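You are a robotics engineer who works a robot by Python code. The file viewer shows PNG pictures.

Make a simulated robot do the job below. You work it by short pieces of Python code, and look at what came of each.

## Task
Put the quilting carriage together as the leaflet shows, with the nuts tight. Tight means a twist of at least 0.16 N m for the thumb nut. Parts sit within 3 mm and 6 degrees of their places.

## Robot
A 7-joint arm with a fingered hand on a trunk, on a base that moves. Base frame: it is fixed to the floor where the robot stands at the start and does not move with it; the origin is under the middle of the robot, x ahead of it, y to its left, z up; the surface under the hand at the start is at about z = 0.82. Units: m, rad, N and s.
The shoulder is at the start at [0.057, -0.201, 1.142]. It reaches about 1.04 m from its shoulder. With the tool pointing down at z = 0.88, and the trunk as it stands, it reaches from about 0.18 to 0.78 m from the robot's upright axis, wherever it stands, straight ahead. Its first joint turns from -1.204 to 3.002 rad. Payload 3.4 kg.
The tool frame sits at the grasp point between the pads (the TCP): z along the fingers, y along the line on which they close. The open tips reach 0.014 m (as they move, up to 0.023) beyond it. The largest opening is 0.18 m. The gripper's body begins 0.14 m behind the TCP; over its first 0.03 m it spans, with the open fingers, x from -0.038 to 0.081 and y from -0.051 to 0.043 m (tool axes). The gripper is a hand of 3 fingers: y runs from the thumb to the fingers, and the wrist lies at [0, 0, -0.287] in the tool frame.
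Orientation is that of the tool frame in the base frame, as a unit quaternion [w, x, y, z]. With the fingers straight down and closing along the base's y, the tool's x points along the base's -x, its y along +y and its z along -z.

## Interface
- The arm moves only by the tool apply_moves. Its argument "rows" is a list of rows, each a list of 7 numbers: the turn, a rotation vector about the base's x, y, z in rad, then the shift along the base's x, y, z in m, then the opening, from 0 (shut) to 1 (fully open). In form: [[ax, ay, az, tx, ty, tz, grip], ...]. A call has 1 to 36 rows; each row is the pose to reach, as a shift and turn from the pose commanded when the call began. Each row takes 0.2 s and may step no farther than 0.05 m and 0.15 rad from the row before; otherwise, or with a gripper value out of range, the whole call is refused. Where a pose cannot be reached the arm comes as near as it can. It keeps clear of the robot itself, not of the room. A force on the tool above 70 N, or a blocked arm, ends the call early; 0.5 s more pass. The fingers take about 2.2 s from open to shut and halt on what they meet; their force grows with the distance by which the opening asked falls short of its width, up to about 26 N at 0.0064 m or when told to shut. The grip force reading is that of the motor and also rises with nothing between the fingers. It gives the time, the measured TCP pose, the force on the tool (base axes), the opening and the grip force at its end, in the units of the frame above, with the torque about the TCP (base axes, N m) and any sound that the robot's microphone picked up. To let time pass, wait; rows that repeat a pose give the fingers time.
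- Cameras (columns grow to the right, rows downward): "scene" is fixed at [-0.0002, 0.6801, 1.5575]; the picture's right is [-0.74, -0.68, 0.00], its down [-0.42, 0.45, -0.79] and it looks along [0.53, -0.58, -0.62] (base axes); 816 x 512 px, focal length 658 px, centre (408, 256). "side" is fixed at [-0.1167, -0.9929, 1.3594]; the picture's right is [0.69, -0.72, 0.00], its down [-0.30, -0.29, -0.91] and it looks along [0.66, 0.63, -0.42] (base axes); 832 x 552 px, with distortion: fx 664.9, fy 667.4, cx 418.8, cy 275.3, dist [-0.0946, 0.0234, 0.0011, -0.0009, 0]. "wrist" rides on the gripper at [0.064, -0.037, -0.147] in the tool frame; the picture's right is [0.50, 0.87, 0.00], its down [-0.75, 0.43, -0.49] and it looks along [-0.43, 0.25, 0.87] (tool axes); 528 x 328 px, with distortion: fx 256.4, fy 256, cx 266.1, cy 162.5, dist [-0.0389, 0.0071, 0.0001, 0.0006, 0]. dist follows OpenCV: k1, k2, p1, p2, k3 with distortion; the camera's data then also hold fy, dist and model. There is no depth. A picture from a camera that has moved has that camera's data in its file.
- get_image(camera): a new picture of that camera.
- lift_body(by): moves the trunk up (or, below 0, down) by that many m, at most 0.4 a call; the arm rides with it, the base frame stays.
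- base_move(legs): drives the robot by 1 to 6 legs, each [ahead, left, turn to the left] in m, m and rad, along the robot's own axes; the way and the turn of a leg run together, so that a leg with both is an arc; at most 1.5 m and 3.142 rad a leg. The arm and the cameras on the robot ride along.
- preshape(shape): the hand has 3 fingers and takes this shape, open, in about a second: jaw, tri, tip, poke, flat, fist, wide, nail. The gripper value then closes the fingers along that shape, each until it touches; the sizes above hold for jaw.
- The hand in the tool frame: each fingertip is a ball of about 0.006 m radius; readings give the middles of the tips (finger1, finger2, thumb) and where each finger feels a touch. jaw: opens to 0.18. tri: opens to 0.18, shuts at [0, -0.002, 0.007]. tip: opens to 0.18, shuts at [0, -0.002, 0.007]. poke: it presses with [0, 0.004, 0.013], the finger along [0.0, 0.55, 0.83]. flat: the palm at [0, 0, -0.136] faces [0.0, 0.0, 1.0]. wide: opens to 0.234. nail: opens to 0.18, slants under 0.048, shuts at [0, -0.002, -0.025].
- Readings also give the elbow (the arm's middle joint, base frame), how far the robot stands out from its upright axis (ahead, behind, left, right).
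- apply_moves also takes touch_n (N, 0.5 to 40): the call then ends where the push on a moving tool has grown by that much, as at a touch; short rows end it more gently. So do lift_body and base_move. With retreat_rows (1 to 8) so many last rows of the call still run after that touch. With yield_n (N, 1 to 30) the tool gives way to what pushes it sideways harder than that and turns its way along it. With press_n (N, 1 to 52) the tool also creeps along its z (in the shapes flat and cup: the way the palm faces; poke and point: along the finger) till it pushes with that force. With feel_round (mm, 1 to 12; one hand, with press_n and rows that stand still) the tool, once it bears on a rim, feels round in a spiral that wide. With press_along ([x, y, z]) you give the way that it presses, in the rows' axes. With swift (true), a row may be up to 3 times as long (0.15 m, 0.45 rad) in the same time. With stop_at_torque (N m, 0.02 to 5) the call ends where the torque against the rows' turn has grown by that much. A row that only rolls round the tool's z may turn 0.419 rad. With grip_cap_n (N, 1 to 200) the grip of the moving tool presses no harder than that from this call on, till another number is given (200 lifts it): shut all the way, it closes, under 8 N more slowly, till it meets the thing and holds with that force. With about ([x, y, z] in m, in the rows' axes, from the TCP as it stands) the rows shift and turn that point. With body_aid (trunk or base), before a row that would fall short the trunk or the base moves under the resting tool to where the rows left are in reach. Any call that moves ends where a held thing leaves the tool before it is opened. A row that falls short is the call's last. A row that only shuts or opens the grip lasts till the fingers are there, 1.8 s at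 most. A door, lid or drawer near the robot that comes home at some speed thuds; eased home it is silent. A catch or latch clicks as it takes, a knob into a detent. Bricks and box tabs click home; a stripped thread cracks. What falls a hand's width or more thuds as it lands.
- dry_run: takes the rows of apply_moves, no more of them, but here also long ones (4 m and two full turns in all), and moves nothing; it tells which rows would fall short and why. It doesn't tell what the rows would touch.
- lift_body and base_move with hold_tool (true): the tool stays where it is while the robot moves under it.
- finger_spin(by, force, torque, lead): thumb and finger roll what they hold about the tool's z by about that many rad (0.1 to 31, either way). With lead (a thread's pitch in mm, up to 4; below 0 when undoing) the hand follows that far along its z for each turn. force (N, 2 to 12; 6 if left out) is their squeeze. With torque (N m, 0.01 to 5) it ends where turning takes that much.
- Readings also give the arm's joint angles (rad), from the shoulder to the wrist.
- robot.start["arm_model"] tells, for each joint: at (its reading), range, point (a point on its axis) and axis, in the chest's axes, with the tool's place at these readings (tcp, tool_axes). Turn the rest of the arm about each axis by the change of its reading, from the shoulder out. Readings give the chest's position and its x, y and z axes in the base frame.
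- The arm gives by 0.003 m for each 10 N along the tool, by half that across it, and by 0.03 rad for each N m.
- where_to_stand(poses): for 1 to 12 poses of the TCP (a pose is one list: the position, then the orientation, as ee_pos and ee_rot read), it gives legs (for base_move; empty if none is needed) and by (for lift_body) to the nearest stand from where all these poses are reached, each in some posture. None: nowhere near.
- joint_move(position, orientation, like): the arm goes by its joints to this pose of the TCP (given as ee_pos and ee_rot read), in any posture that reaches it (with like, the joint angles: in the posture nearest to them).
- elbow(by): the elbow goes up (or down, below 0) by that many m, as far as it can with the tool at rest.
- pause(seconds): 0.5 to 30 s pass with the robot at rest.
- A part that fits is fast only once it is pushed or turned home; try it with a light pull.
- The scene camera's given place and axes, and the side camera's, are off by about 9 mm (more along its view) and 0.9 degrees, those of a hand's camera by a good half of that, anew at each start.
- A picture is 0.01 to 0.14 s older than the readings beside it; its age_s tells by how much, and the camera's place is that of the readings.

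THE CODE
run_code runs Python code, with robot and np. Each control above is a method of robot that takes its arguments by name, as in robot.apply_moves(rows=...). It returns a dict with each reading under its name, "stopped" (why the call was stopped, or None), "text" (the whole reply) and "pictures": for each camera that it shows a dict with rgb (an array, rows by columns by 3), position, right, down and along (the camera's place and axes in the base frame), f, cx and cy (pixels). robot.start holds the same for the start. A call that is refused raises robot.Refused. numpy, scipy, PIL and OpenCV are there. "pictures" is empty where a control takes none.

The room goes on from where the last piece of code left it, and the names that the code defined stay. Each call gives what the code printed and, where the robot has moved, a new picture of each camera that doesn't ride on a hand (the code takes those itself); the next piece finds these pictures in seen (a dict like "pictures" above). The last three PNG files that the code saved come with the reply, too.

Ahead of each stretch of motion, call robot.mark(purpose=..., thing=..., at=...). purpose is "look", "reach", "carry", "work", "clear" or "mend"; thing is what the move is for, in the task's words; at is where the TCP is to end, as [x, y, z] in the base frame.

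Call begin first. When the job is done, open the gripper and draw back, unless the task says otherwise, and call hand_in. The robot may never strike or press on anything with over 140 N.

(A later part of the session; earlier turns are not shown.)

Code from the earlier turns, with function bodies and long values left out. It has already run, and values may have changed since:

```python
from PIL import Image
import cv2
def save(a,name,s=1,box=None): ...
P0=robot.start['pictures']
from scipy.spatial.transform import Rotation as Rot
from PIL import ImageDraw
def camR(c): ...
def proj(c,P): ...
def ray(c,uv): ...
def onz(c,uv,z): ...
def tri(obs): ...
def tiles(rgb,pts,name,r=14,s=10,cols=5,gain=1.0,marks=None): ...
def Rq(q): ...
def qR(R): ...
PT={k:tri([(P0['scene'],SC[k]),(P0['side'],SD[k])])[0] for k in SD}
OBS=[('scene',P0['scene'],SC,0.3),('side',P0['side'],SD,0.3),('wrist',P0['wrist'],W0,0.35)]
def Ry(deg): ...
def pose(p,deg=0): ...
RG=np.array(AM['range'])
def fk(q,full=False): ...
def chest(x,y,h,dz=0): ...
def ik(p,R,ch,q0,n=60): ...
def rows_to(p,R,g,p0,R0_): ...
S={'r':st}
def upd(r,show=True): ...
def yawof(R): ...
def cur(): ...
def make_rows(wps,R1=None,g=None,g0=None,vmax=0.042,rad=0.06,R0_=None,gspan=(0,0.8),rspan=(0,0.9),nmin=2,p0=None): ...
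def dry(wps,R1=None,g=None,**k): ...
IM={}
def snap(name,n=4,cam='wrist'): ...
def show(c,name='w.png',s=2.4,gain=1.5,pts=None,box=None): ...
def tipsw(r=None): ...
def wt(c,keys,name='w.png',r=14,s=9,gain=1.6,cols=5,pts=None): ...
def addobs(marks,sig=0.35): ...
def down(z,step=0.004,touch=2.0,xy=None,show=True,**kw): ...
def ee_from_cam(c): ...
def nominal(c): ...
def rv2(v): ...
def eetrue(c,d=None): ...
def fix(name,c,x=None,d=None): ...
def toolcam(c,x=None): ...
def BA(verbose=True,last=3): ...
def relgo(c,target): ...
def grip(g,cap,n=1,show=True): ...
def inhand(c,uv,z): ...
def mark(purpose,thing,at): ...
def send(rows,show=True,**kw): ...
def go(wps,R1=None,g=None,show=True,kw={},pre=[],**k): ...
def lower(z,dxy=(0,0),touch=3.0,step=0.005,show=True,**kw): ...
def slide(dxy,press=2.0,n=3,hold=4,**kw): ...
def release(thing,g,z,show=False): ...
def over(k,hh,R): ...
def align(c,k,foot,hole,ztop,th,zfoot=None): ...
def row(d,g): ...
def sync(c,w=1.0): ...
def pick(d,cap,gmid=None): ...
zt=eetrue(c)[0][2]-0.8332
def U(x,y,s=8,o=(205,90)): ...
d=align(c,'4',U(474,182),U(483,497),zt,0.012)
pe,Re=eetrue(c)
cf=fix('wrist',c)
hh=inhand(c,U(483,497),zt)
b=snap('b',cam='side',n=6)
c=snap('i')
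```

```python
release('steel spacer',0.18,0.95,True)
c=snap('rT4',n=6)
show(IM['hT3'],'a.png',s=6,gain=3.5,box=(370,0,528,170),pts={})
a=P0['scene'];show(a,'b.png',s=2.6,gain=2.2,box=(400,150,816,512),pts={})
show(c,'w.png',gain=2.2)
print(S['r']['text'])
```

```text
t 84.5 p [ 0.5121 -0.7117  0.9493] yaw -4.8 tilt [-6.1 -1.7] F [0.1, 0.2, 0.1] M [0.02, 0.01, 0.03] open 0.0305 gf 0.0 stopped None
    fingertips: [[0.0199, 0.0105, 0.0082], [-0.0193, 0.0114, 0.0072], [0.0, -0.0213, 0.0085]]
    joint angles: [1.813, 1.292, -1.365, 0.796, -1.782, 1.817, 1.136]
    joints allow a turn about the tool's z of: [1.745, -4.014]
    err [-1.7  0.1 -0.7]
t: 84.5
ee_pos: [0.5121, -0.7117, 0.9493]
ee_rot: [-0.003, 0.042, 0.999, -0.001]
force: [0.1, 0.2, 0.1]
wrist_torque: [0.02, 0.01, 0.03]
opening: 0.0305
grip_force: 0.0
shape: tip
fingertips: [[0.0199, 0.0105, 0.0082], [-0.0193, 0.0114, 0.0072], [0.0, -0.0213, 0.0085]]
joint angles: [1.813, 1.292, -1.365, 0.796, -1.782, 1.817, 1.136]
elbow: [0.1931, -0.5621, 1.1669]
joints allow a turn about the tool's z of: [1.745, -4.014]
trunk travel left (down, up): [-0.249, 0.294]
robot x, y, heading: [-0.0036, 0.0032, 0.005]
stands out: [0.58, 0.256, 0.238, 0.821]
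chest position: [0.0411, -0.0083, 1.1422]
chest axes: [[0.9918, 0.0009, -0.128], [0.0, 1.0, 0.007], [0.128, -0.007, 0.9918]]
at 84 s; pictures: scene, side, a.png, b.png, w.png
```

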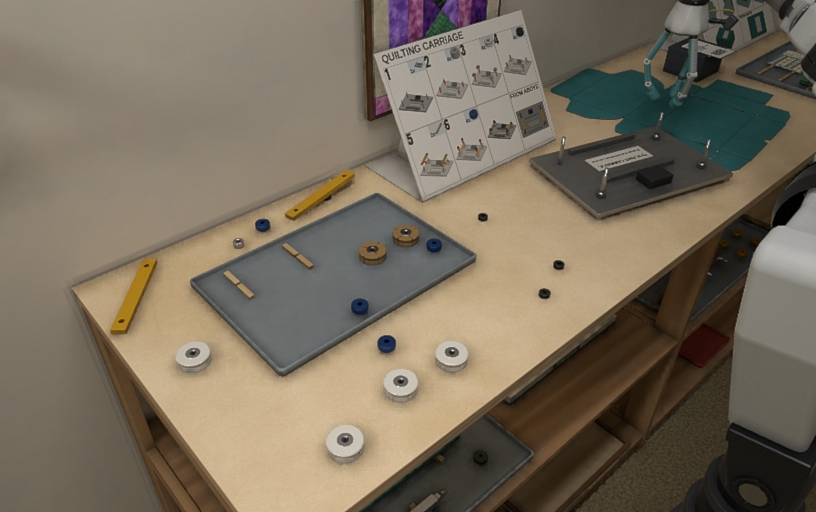

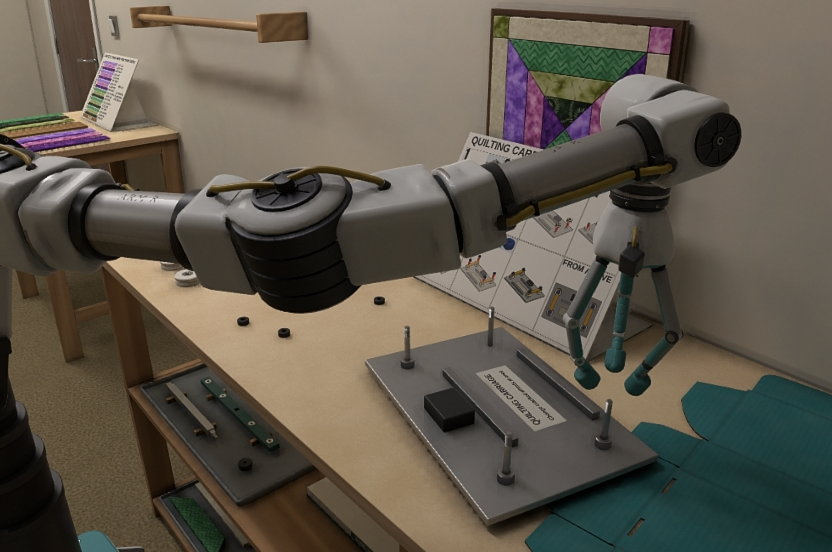

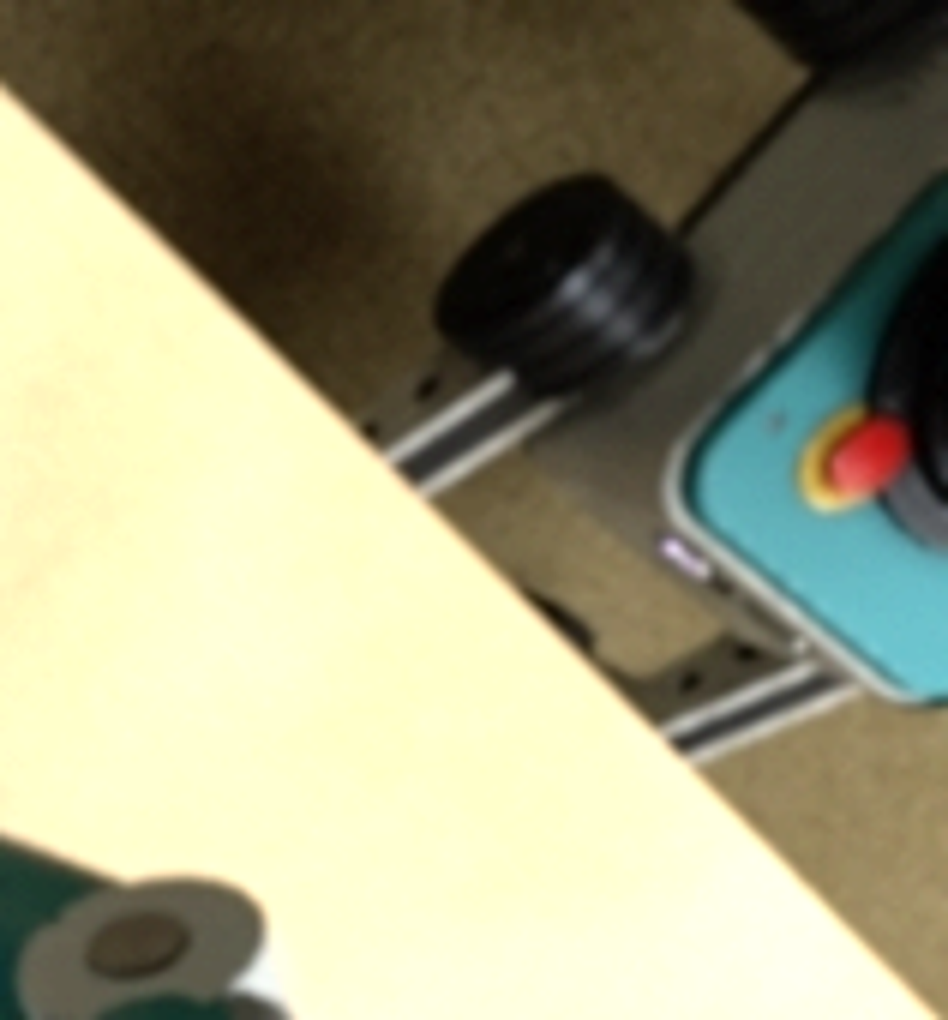

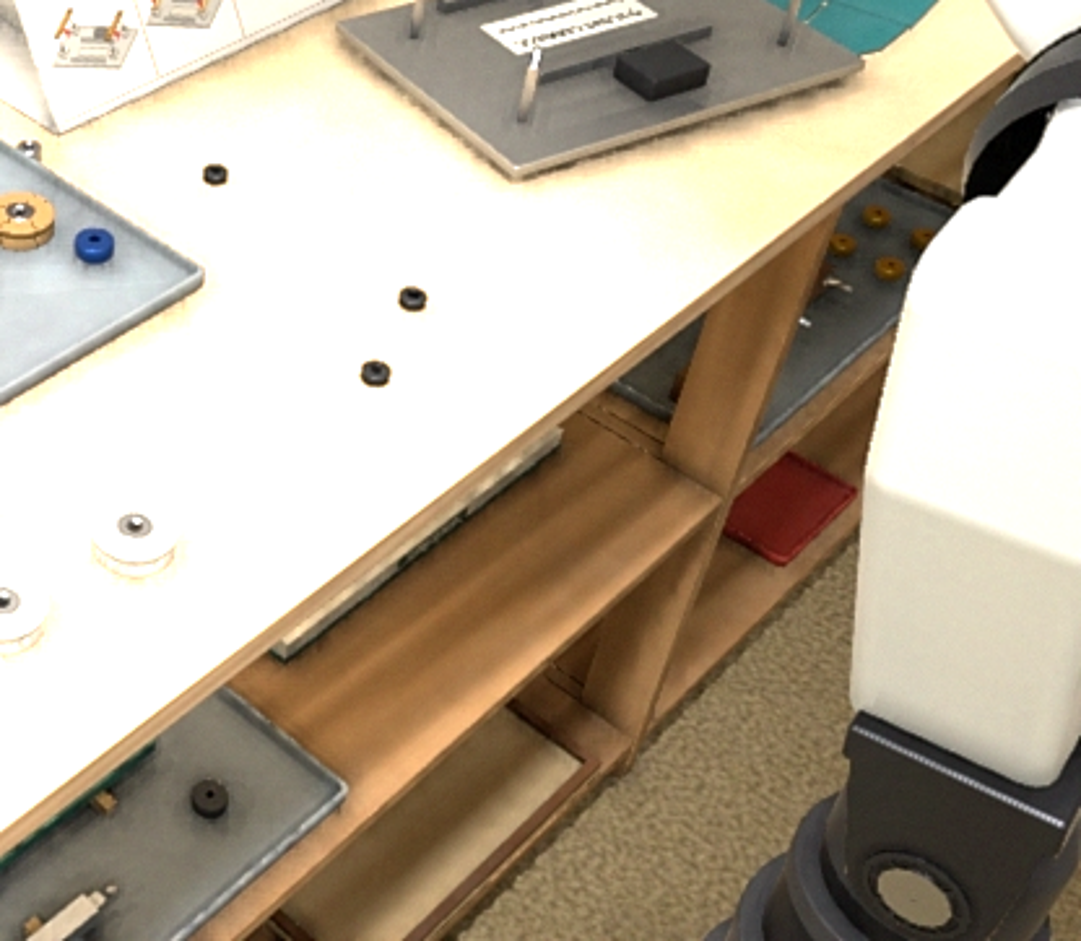

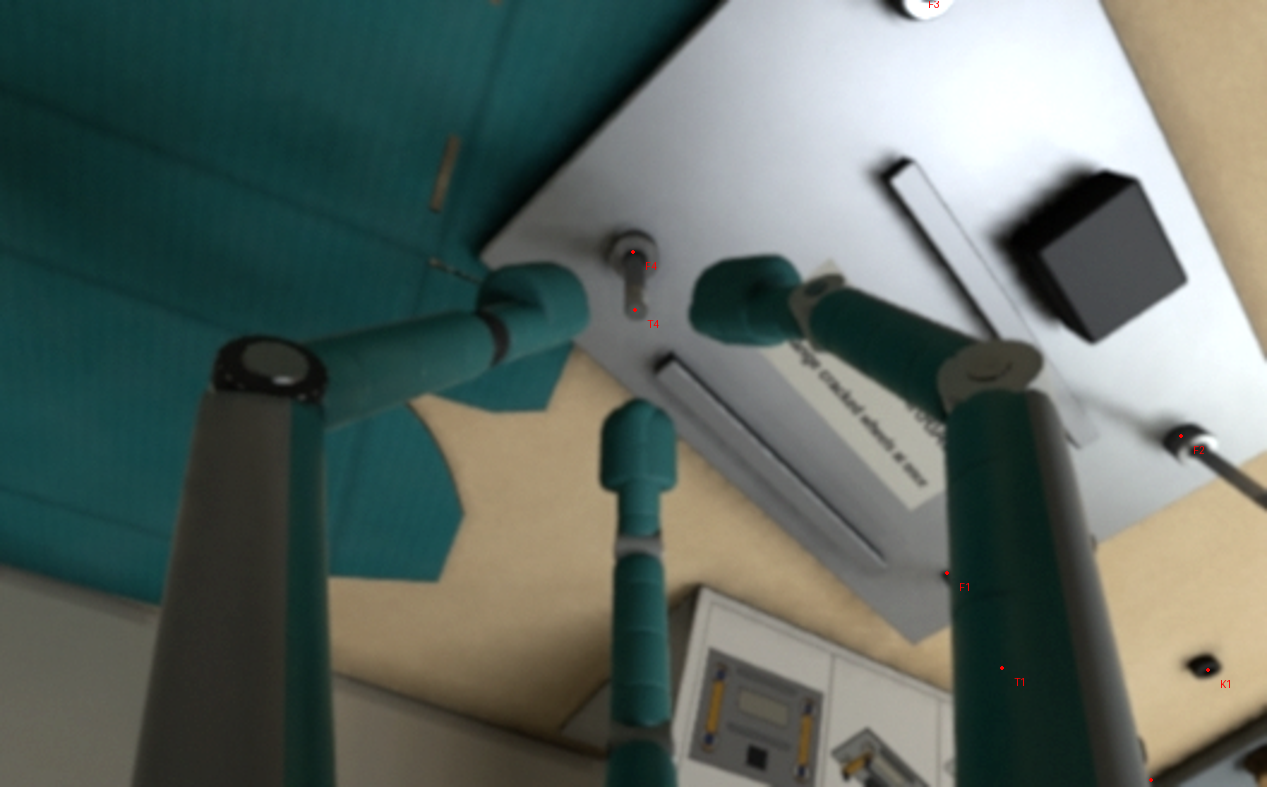

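```python
cf=fix('wrist',IM['hT3']);cs=fix('scene',P0['scene'])
for z in (0.03,0.08,0.15,0.25):
    print(z,onz(cf,np.array([(440,300),(690,270),(410,475),(690,745),(550,395),(830,680),(570,620),(675,490),(915,700),(830,60)])/6+[370,0],z)[:,:2].round(2).tolist())
print('foot',onz(cs,np.array([(630,768),(460,938),(855,545)])/2.6+[400,150],0.0).round(3))
def wts(ps):
    r=robot.where_to_stand(poses=ps);return r['text'].replace('\n',' ')
S4p=[pose(PT['S4']+[0,0,0.003],25),pose(PT['S4']+[-0.02,0,0.08],25)];T1p=[pose(PT['T1']+[0,0,0.05],25),pose(PT['T1']+[0,0,-0.05],25)]
print('S4+T1',wts(S4p+T1p));print('S4',wts(S4p));print('S4+T1+W4',wts(S4p+T1p+[pose(PT['W4'],40)]))
print('Y2',wts([pose((PT['Y2a']+PT['Y2b'])/2,45),pose([0.6,-0.2,0.9],45)]))
print(robot.dry_run(rows=rows_to(PT['S4']+[0,0,0.003],Ry(25),0.18,S['cmd'],S['Rc']))['text'])
```

```text
0.03 [[0.05, -0.04], [-0.05, 0.09], [0.14, 0.03], [0.17, 0.38], [0.05, 0.07], [0.08, 0.43], [0.15, 0.22], [0.05, 0.2], [0.05, 0.5], [-0.17, 0.06]]
0.08 [[0.07, -0.07], [-0.03, 0.05], [0.15, -0.0], [0.17, 0.33], [0.07, 0.04], [0.09, 0.38], [0.16, 0.17], [0.06, 0.16], [0.07, 0.45], [-0.15, 0.03]]
0.15 [[0.08, -0.11], [-0.01, 0.0], [0.16, -0.05], [0.18, 0.26], [0.08, -0.01], [0.1, 0.3], [0.17, 0.11], [0.08, 0.1], [0.08, 0.37], [-0.12, -0.02]]
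0.25 [[0.11, -0.17], [0.03, -0.07], [0.18, -0.12], [0.2, 0.16], [0.11, -0.09], [0.13, 0.2], [0.19, 0.03], [0.11, 0.02], [0.11, 0.25], [-0.07, -0.09]]
foot [[ 0.286 -0.61  -0.   ]
 [ 0.313 -0.309  0.   ]
 [ 0.241 -1.104  0.   ]]
S4+T1 legs: [[0.075, 0.0, 0.0], [0.0, 0.0, 1.571]] by: 0.0
S4 legs: [[0.075, 0.075, 0.0], [0.0, 0.0, 1.571]] by: 0.0
S4+T1+W4 legs: [[0.075, 0.0, 0.0], [0.0, 0.0, 1.571]] by: 0.0
Y2 legs: [[0.075, 0.225, 0.0], [0.0, 0.0, 1.571]] by: 0.0
would fall short: row 1 (row 1: joint 4 at its end (1 is at the shoulder); short by 0.264 m and 0.157 rad; no clear posture reaches the last pose from here; it does with the base 0.2 m ahead and 0.0 to the left and the trunk moved by -0.15; with body_aid the robot looks for a place from which the rows are in reach)
fingertips at the last pose, as now bent (base frame): [[0.866, 0.181, 0.827], [0.902, 0.197, 0.828], [0.899, 0.159, 0.827]]
at 84 s; pictures: scene, side
```

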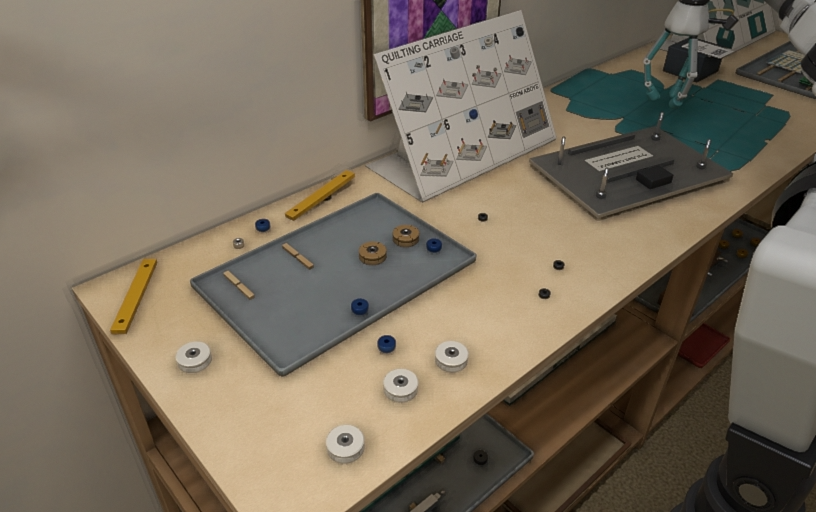

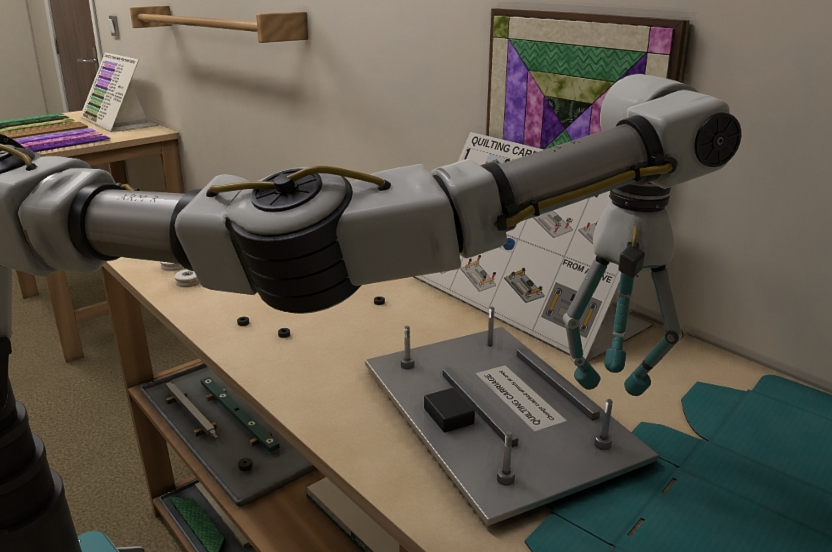

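```python
import warnings;warnings.filterwarnings('ignore')
from scipy.optimize import minimize
def best(p,R,ch,q0):
    pc=ch[1].T@(np.array(p)-ch[0]);Rc=ch[1].T@R
    def eq(x):
        pp,RR=fk(x[:7]);return np.r_[pc-pp,0.3*cv2.Rodrigues(Rc@RR.T)[0].ravel()]
    idx=[0,1,2,3,4,5]
    s=minimize(lambda x:-min(x[7],0.4)+0.01*np.sum((x[:7]-q0)[[0,2,4]]**2),np.r_[q0,0],method='SLSQP',constraints=[{'type':'eq','fun':eq},{'type':'ineq','fun':lambda x:np.r_[(x[:7]-RG[:,0])[idx]-x[7],(RG[:,1]-x[:7])[idx]-x[7]]}],options={'maxiter':60})
    return s.x,np.linalg.norm(eq(s.x))
q0=np.array([1.6,1.5,-1.5,1.2,-1.55,1.6,1.0])
for s in [(0.01,0.04,50,0),(0.01,0.0,55,0),(0.02,0.08,45,0),(0.01,0.04,50,0.08)]:
    ch=chest(*s);print(s)
    for k,p in [('S4',PT['S4']),('T1hi',PT['T1']+[0,0,0.06]),('T1lo',PT['T1']-[0,0,0.05]),('W4',PT['W4']),('W3',PT['W3']),('W2',PT['W2']),('T4',PT['T4']+[0,0,0.06])]:
        q,_,_=ik(p,Ry(25),ch,q0);x,e=best(p,Ry(25),ch,q);print('  ',k,x.round(2),round(e*1000,1),(ch[1]@fk(x[:7],True)[2][3]+ch[0]).round(2))
```

```text
(0.01, 0.04, 50, 0)
   S4 [ 1.66  0.85 -1.56  0.42 -1.57  1.54  1.58  0.  ] 0.0 [ 0.58 -0.    1.13]
   T1hi [ 1.3   2.41 -1.41  1.28 -1.26  1.55  0.9   0.  ] 0.0 [ 0.26 -0.41  1.25]
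   T1lo [ 1.41  2.38 -1.65  1.32 -1.3   1.35  0.92  0.  ] 0.0 [ 0.26 -0.42  1.21]
   W4 [ 1.7   0.68 -1.64  0.91 -1.53  1.53  2.24  0.  ] 0.0 [0.57 0.06 1.14]
   W3 [ 1.84  0.77 -1.79  1.84 -1.5   1.43  3.07  0.58] 0.0 [0.58 0.03 1.18]
   W2 [ 1.68  1.12 -1.59  2.13 -1.59  1.55  3.02  0.38] 0.0 [ 0.58 -0.11  1.14]
   T4 [ 1.40000000e+00  2.10000000e+00 -1.31000000e+00 -1.00000000e-02 -1.58000000e+00  1.72000000e+00 -9.00000000e-02 -1.72360928e+11] 2.8 [ 0.36 -0.39  1.2 ]
(0.01, 0.0, 55, 0)
   S4 [ 1.65  0.9  -1.55  0.41 -1.57  1.54  1.6   0.  ] 0.0 [ 0.59 -0.01  1.13]
   T1hi [ 1.37  2.51 -1.41  1.37 -1.31  1.59  0.98  0.  ] 0.0 [ 0.26 -0.44  1.24]
   T1lo [ 1.4   2.48 -1.68  1.41 -1.29  1.32  0.98  0.  ] 0.0 [ 0.26 -0.44  1.22]
   W4 [ 1.7   0.7  -1.63  0.85 -1.53  1.53  2.24  0.  ] 0.0 [0.57 0.06 1.14]
   W3 [ 1.83  0.79 -1.79  1.78 -1.5   1.43  3.07  0.57] 0.0 [0.58 0.03 1.17]
   W2 [ 1.67  1.13 -1.58  2.09 -1.6   1.55  3.06  0.42] 0.0 [ 0.59 -0.1   1.14]
   T4 [ 1.44  2.41 -1.55  0.46 -1.36  1.67  0.16  0.  ] 0.0 [ 0.29 -0.44  1.21]
(0.02, 0.08, 45, 0)
   S4 [ 1.66  0.84 -1.57  0.52 -1.56  1.54  1.6   0.  ] 0.0 [ 0.59 -0.01  1.13]
   T1hi [ 1.24  2.33 -1.39  1.21 -1.23  1.54  0.82  0.  ] 0.0 [ 0.26 -0.39  1.25]
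   T1lo [ 1.41  2.29 -1.63  1.25 -1.3   1.37  0.85  0.  ] 0.0 [ 0.27 -0.4   1.2 ]
   W4 [ 1.71  0.66 -1.65  1.01 -1.52  1.52  2.27  0.  ] 0.0 [0.58 0.06 1.14]
   W3 [ 1.84  0.73 -1.79  1.91 -1.51  1.42  3.08  0.59] 0.0 [0.58 0.03 1.18]
   W2 [ 1.68  1.09 -1.6   2.19 -1.6   1.54  3.02  0.32] 0.0 [ 0.58 -0.11  1.14]
   T4 [     1.21      1.87      1.98      0.36     -4.7       1.72     -0.29 -27322.93] 13.7 [ 0.36 -0.37  1.2 ]
(0.01, 0.04, 50, 0.08)
   S4 [ 1.52  0.8  -1.53  0.33 -1.53  1.43  1.53  0.  ] 0.0 [0.58 0.01 1.17]
   T1hi [ 1.39  2.39 -1.58  1.32 -1.3   1.42  0.92  0.  ] 0.0 [ 0.26 -0.42  1.3 ]
   T1lo [ 1.46  2.32 -1.86  1.3  -1.27  1.18  0.91  0.  ] 0.0 [ 0.28 -0.42  1.27]
   W4 [ 1.57  0.66 -1.6   0.87 -1.58  1.43  2.22  0.  ] 0.0 [0.57 0.07 1.18]
   W3 [ 1.43  0.77 -1.47  1.81 -1.78  1.54  3.05  0.47] 0.0 [0.57 0.02 1.14]
   W2 [ 1.31  1.1  -1.38  2.1  -1.8   1.53  3.    0.  ] 0.0 [ 0.57 -0.11  1.15]
   T4 [ 1.6   2.19 -1.61  0.21 -1.44  1.6   0.02  0.  ] 0.0 [ 0.33 -0.41  1.24]
at 84 s; pictures: none, as the robot has not moved
```

```python
def armw(r=None):
    r=r or S['r'];ch=(np.array(r['chest position']),np.array(r['chest axes']).T);p,R,pts,axs=fk(np.array(r['joint angles']),True)
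    off=np.array(r['ee_pos'])-(ch[1]@p+ch[0]);return pts@ch[1].T+ch[0]+off,axs@ch[1].T,off
pts,axs,off=armw();print(pts.round(3),axs.round(2),off)
wc=cur()[0]+cur()[1]@[0,0,-0.287];a6=axs[5];a5=axs[4];up=np.cross(a6,a5);up*=np.sign(up[2])
b=snap('b',cam='side',n=3);cd=fix('side',b)
im=Image.fromarray(np.clip(b['rgb']*1.4,0,255).astype(np.uint8)).crop((540,50,780,260)).resize((1200,1050),Image.BICUBIC);dr=ImageDraw.Draw(im)
def PL(P,col):
    u=(proj(cd,P)-[540,50])*5;dr.line([tuple(x) for x in u],fill=col)
for L in np.arange(-0.1,0.101,0.02):
    u=(proj(cd,wc+a6*L)[0]-[540,50])*5;dr.ellipse([u[0]-2,u[1]-2,u[0]+2,u[1]+2],fill=(255,0,0));dr.text((u[0]+3,u[1]),'%.2f'%L,fill=(255,0,0))
th=np.linspace(0,2*np.pi,40)[:,None]
for L,rr,col in [(-0.04,0.045,(0,255,0)),(0,0.045,(255,255,0)),(0.04,0.045,(0,255,255)),(0.08,0.035,(255,0,255)),(-0.08,0.035,(255,128,0))]: PL(wc+a6*L+rr*(np.cos(th)*a5+np.sin(th)*up),col)
im.save('s.png')
```

```text
[[ 0.06  -0.133  1.135]
 [ 0.06  -0.208  1.135]
 [ 0.092 -0.319  1.138]
 [ 0.195 -0.569  1.156]
 [ 0.276 -0.652  1.178]
 [ 0.512 -0.71   1.236]
 [ 0.512 -0.711  1.182]] [[ 0.   -1.   -0.  ]
 [ 0.12  0.   -0.99]
 [ 0.27 -0.96  0.03]
 [-0.31 -0.06  0.95]
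 [ 0.84 -0.48  0.25]
 [ 0.5   0.87 -0.  ]
 [-0.   -0.   -1.  ]] [ 0.00371759 -0.00309388 -0.00516802]
at 84 s; pictures: s.png
```

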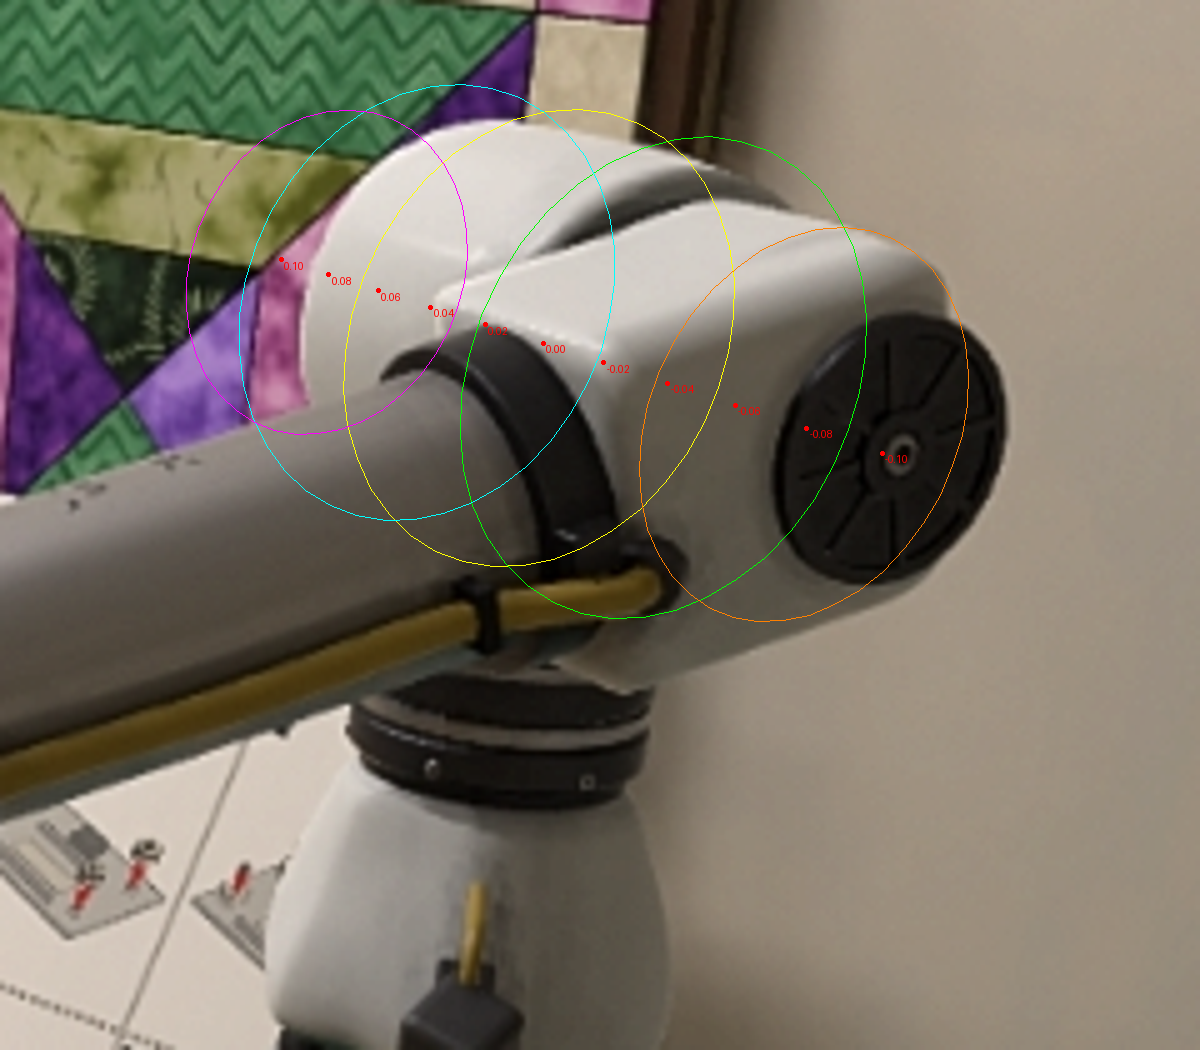

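```python
def lean(deg,az=-5):
    """fingers point toward azimuth az by deg (the wrist leans the other way)"""
    a=np.radians(az);return Rot.from_rotvec(np.radians(deg)*np.array([np.sin(a),-np.cos(a),0])).as_matrix()
def Rzd(d): return Rot.from_euler('z',d,degrees=True).as_matrix()
WN=np.array([1,-0.087,0])/np.hypot(1,0.087)
def wallgap(r=None):
    r=r or S['r'];pts,axs,off=armw(r);wc=np.array(r['ee_pos'])+Rq(r['ee_rot'])@[0,0,-0.287];a6=axs[5];cs_=abs(a6@WN);sn=np.sqrt(1-cs_**2)
    e=max((wc-a6*0.11)@WN+0.025*sn,(wc-a6*0.095)@WN+0.038*sn,(wc+a6*0.035)@WN+0.042*sn)
    return round(float(0.962*WN[0]-e),4),(wc-a6*0.11).round(3)
def bmove(legs,**kw):
    h0=S.get('h',0.0);R_0=cur()[1]
    r=robot.base_move(legs=[[float(x) for x in l] for l in legs],**kw);upd(r)
    dy=yawof(cur()[1])-yawof(R_0);S['Rc']=Rzd(dy)@S['Rc'];S['cmd']=cur()[0].copy()
    print('   base',r['robot x, y, heading'],'chest',r['chest position'],'out',r['stands out']);return r
def arc(x,y,h):
    x0,y0,h0=S['r']['robot x, y, heading'];th=np.radians(h)-h0;d=Rzd(-np.degrees(h0+th/2))[:2,:2]@[x-x0,y-y0]/(np.sinc(th/2/np.pi));return [d[0],d[1],th]
print(lean(3)@[0,0,-1],arc(-0.003,0.11,47))
S['Rc']=Rot.from_rotvec([0.0015,-0.0055,0]).inv().as_matrix().T@S['Rc'] if False else S['Rc']
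mark('reach','steel spacer',PT['S4']+[0,0,0.003])
go([[0.50,-0.60,0.975],[0.485,-0.435,0.975]],Ry(-21.5),vmax=0.045)
bmove([arc(-0.003,0.11,47)])
c=snap('w',n=4);show(c)
```

```text
[ 0.0521368  -0.00456138 -0.99862953] [np.float64(0.044605973884204494), np.float64(0.100351013022036), np.float64(0.8153047484373349)]
t 86.9 p [ 0.4847 -0.4325  0.9738] yaw -21.3 tilt [-6.3 -0.9] F [0.3, 0.5, -0.2] M [0.02, -0.01, 0.02] open 0.0305 gf 0.1 stopped None
    fingertips: [[0.0199, 0.0105, 0.0082], [-0.0193, 0.0114, 0.0072], [0.0, -0.0213, 0.0085]]
    joint angles: [1.726, 1.34, -1.293, 1.665, -1.539, 1.885, 2.276]
    joints allow a turn about the tool's z of: [0.698, -5.236]
    err [-0.3  2.5 -1.2]
t 89.5 p [0.6503 0.1585 0.9721] yaw 25.0 tilt [-3.5 -2.8] F [0.4, -1.3, 0.1] M [-0.02, 0.0, 0.0] open 0.0305 gf 0.0 stopped None
    fingertips: [[0.0199, 0.0105, 0.0082], [-0.0193, 0.0114, 0.0072], [0.0, -0.0213, 0.0085]]
    joint angles: [1.724, 1.342, -1.293, 1.662, -1.538, 1.883, 2.271]
   base [0.0019, 0.1049, 0.81] chest [0.034, 0.1311, 1.1444] out [0.557, 0.284, 0.257, 0.643]
at 90 s; pictures: scene, side, w.png
```

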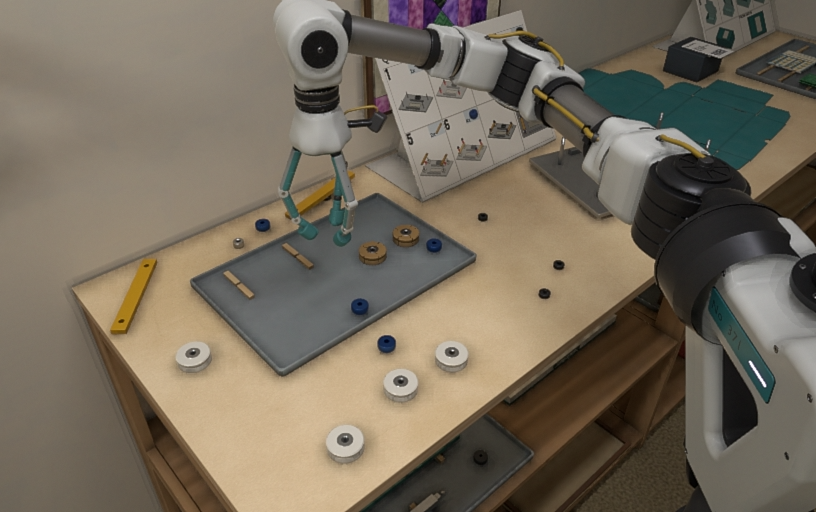

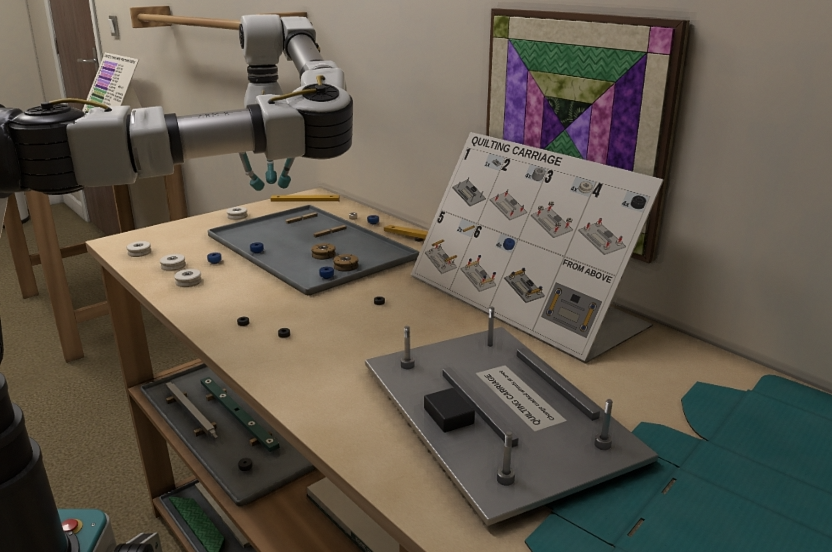

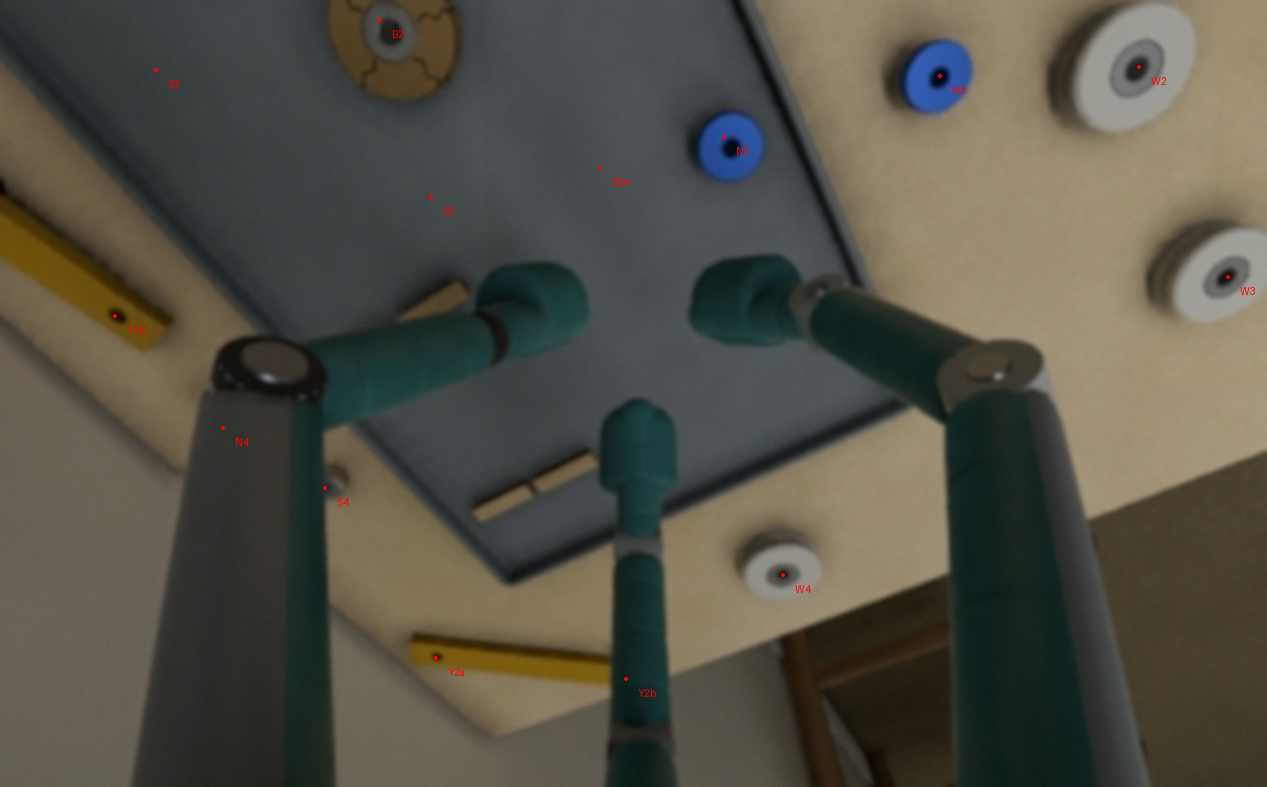

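```python
def predict(p,R,ch=None):
    r=S['r'];ch=ch or (np.array(r['chest position']),np.array(r['chest axes']).T);q,e,el=ik(p,R,ch,np.array(r['joint angles']))
    rr={'chest position':ch[0],'chest axes':ch[1].T,'joint angles':q,'ee_pos':np.array(p),'ee_rot':qR(R)}
    return q.round(2),round(e*1000,1),el.round(2),wallgap(rr)
def dry(wps,R1=None,g=None,**k):
    rows,R1,g=make_rows(wps,R1,g,p0=S['cmd'],**k);print(len(rows),robot.dry_run(rows=rows)['text'].split('\n')[0])
# take the standing 4 mrad lean into the tracked orientation
S['Rc']=Rot.from_rotvec(0.8*Rot.from_matrix(eetrue(c)[1]@S['Rc'].T).as_rotvec()).as_matrix()@S['Rc'];sync(c)
R=lean(3)@Ry(25.5);p=PT['S4'];t=np.array([p[0],p[1],0.8365])
print(predict(t,R));dry([t+[-0.03,0,0.09],t],R)
go([t+[-0.04,0,0.10],t+[-0.0015,0,0.03]],R,0.18,vmax=0.04,rspan=(0,0.7))
print(wallgap())
c=snap('hS4',n=6);show(c)
```

```text
(array([ 1.64,  0.94, -1.51,  0.59, -1.63,  1.51,  1.59]), np.float64(0.0), array([ 0.57, -0.01,  1.13]), (0.0205, array([0.924, 0.082, 1.126])))
11 every row is in reach
t 92.7 p [0.8888 0.1794 0.8662] yaw 25.6 tilt [48.8 -7.3] F [-0.2, 0.2, 0.1] M [0.01, 0.02, 0.0] open 0.0305 gf 0.1 stopped None
    fingertips: [[0.0199, 0.0105, 0.0082], [-0.0193, 0.0114, 0.0072], [0.0, -0.0213, 0.0085]]
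    joint angles: [1.632, 0.958, -1.321, 0.66, -1.784, 1.618, 1.618]
    joints allow a turn about the tool's z of: [1.396, -4.538]
    err [ 0.7  0.6 -0.3]
(0.0186, array([0.927, 0.085, 1.156]))
at 93 s; pictures: scene, side, w.png
```

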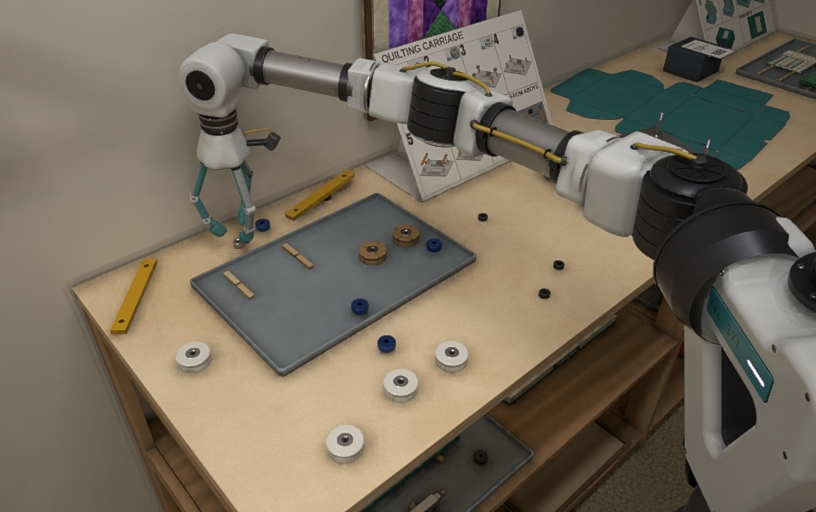

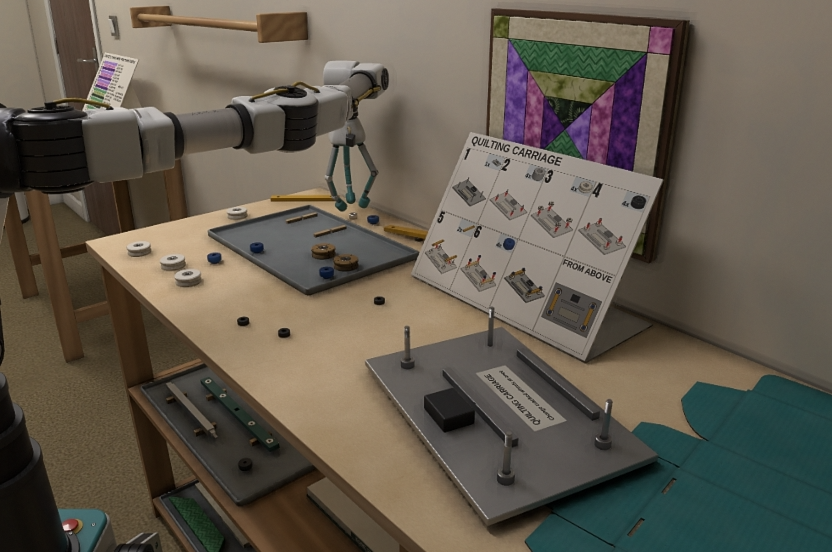

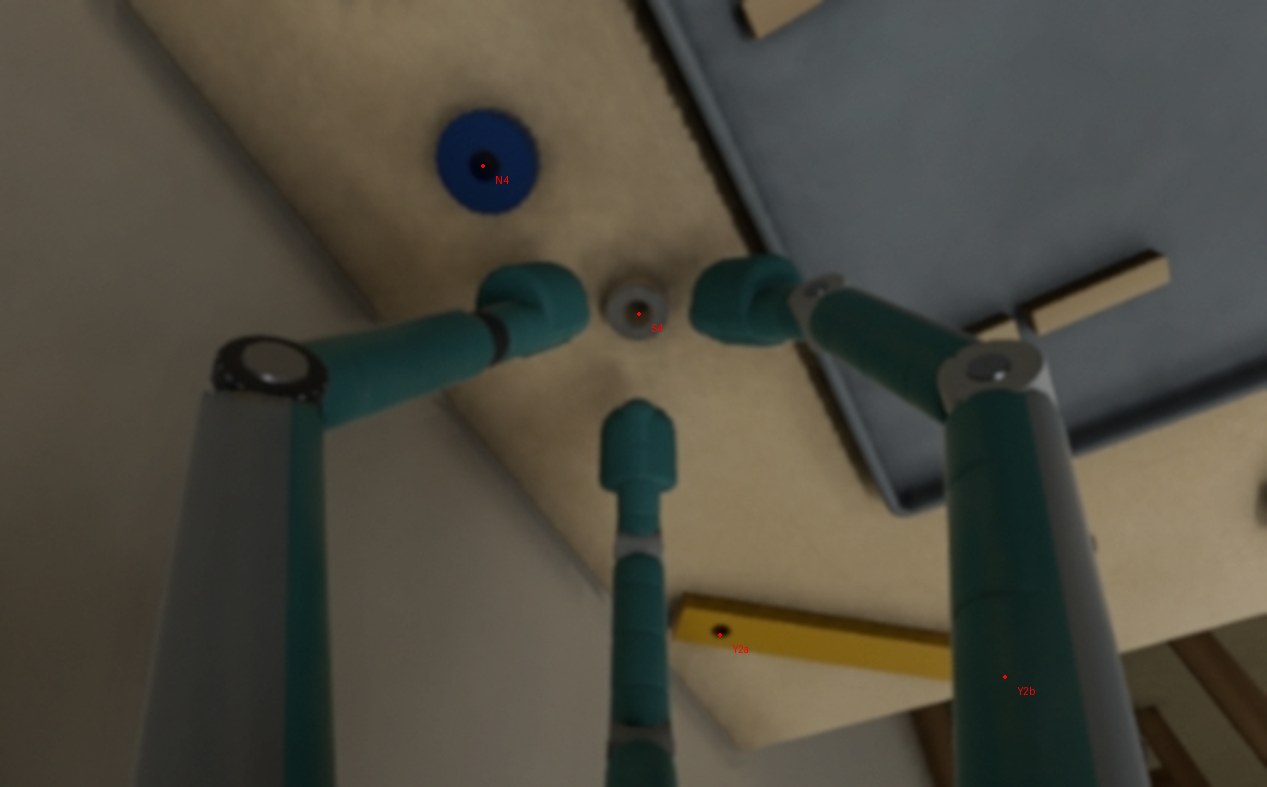

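```python
cf=fix('wrist',c);print('edge',onz(cf,np.array([(133,0),(378,315),(612,592),(748,746)])/2.4,0.8212).round(4))
OBS.append(('wrist',c,{'S4':(636.5/2.4,312/2.4),'N4':(484.5/2.4,165/2.4),'Y2a':(721/2.4,631/2.4)},0.4));BA(last=1);sync(c)
print('nut dia',np.linalg.norm(onz(cf,(437/2.4,163/2.4),0.838)-onz(cf,(538/2.4,163/2.4),0.838)),PT['N4'],PT['S4'])
def grab(p,z,cap=12,gmid=None,vmax=0.01):
    t=np.array([p[0],p[1],z]);t[:2]-=(S['Rc']@[0,0,0.007])[:2]
    rows,_,_=make_rows([t],p0=S['cmd'],vmax=vmax,nmin=4)
    return send(rows+[rows[-1][:6]+[0.0]],grip_cap_n=cap)
grab(PT['S4'],0.8368)
c=snap('gS4');show(c,'w.png',s=8,gain=2.5,box=(205,90,325,195),pts={})
```

```text
edge [[0.9564 0.0273 0.8212]
 [0.9684 0.1335 0.8212]
 [0.9805 0.291  0.8212]
 [0.99   0.4377 0.8212]]
wrist [  9.8 -12.1  -1.2  -2.1  -2.5  -3. ] [1.3 1.  0.9 0.6 0.6 0.6]
wrist 3 rms 0.33 S4 [0.5 0.2] [ 0.3 -0.1 -0.1  0.1  0.1  0.7]
nut dia 0.028089552140654554 [0.89893489 0.11621081 0.83805784] [0.88989523 0.17849572 0.83238573]
t 95.4 p [0.8881 0.1795 0.8366] yaw 25.6 tilt [48.8 -7.3] F [-0.3, -0.3, 0.4] M [0.02, 0.0, 0.0] open 0.0158 gf 11.9 stopped None
    fingertips: [[0.0125, 0.0066, 0.0071], [-0.0131, 0.0072, 0.0074], [0.0004, -0.0123, 0.0056]]
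    touch: [[0.0079, 0.0064, 0.0074], [-0.0106, 0.0056, 0.0071], [0.0004, -0.0079, 0.0067]]
    joint angles: [1.58, 0.956, -1.318, 0.654, -1.772, 1.569, 1.616]
    joints allow a turn about the tool's z of: [1.396, -4.538]
    err [-1.4  1.  -0.2]
at 95 s; pictures: scene, side, w.png
```

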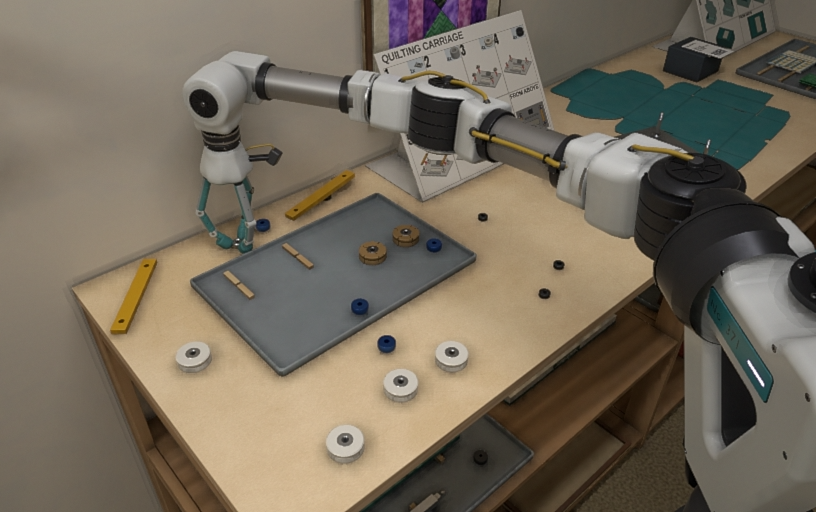

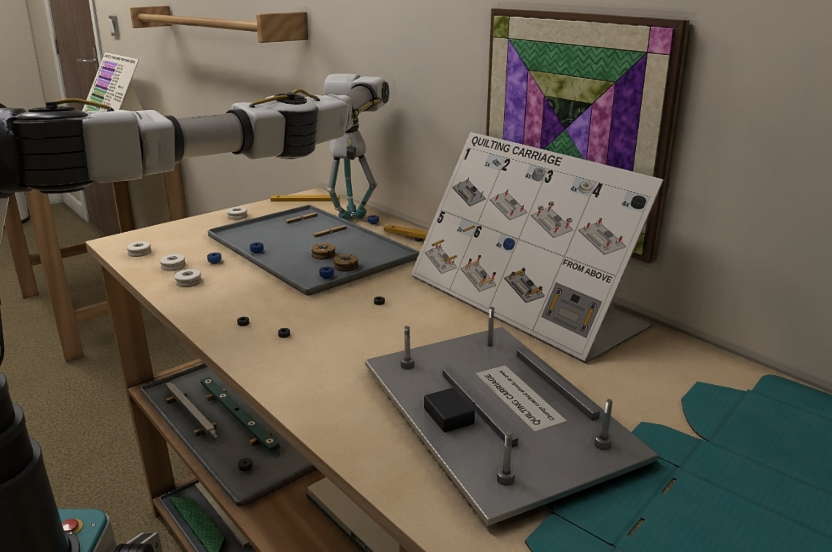

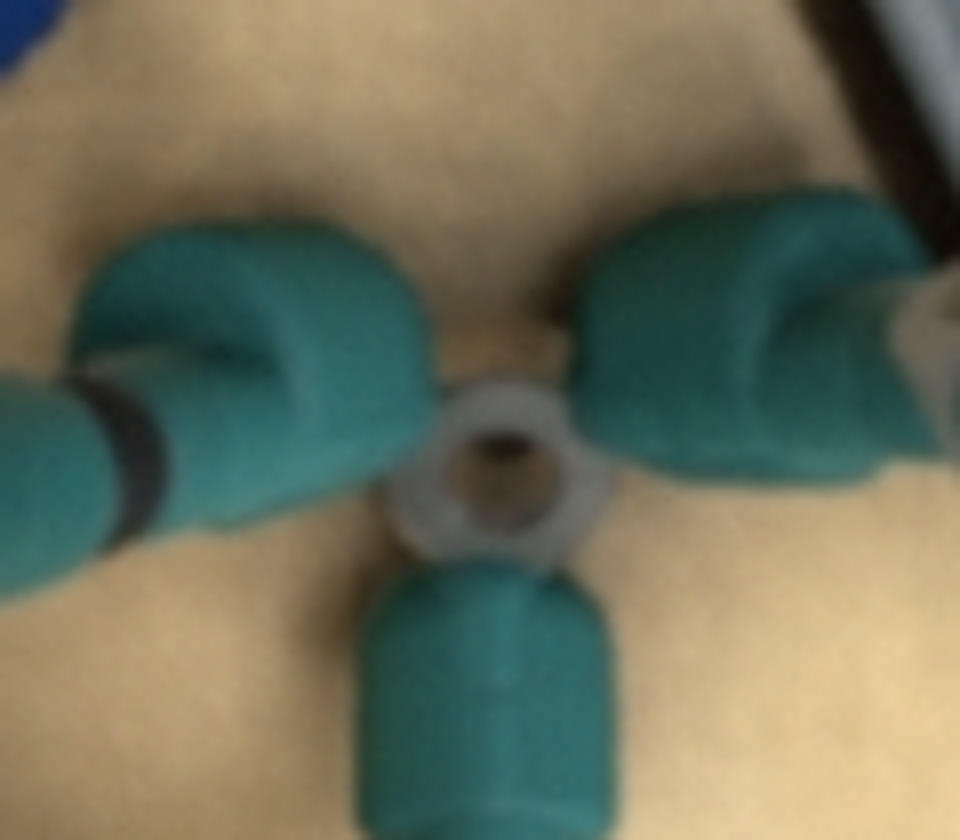

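```python
WN=np.array([1,-0.08,0])/np.hypot(1,0.08)
def wallgap(r=None):
    r=r or S['r'];pts,axs,off=armw(r);wc=np.array(r['ee_pos'])+Rq(r['ee_rot'])@[0,0,-0.287];a6=axs[5];cs_=abs(a6@WN);sn=np.sqrt(1-cs_**2)
    e=max((wc-a6*0.11)@WN+0.025*sn,(wc-a6*0.095)@WN+0.038*sn,(wc+a6*0.035)@WN+0.042*sn)
    return round(float(0.957*WN[0]-e),4),(wc-a6*0.11).round(3)
def held(c,uv,ztop):
    pe,Re=eetrue(c);P=onz(fix('wrist',c),uv,ztop);hh=Re.T@(P-pe);print('in hand',(hh*1000).round(1));return hh
def over(k,hh,R,th,gap): return PT[k]+[0,0,th+gap]-R@hh
def align(c,k,foot,hole,ztop,th):
    if foot is not None:
        OBS.append(('wrist',c,{'F'+k:foot},0.3));BA(last=1)
    pe,Re=eetrue(c);hh=inhand(c,hole,ztop);hb=pe+Re@hh-[0,0,th];stud=PT['T'+k].copy()
    if foot is not None:
        f=onz(fix('wrist',c),foot,PT['F'+k][2]);print('foot seen - stud',((f-stud)*1000)[:2].round(1))
    d=stud-hb;print('inhand',(hh*1000).round(1),'ee-cmd',((pe-S['cmd'])*1000).round(1),'needed',(d*1000).round(1));return d
hh=held(c,U(503,482),0.833);sync(c,0.5)
T=over('T1',hh,S['Rc'],0.012,0.006);p0=S['cmd']
wp=[p0+[-0.012,0,0.075],[0.63,-0.2,0.965],[T[0],T[1],0.965],T]
dry(wp,rad=0.05,vmax=0.044);dry(wp+[T-[0,0,0.07]],rad=0.05,vmax=0.044)
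```

```text
in hand [-0.5  1.6  4.1]
22 every row is in reach
23 every row is in reach
at 95 s; pictures: scene, side
```

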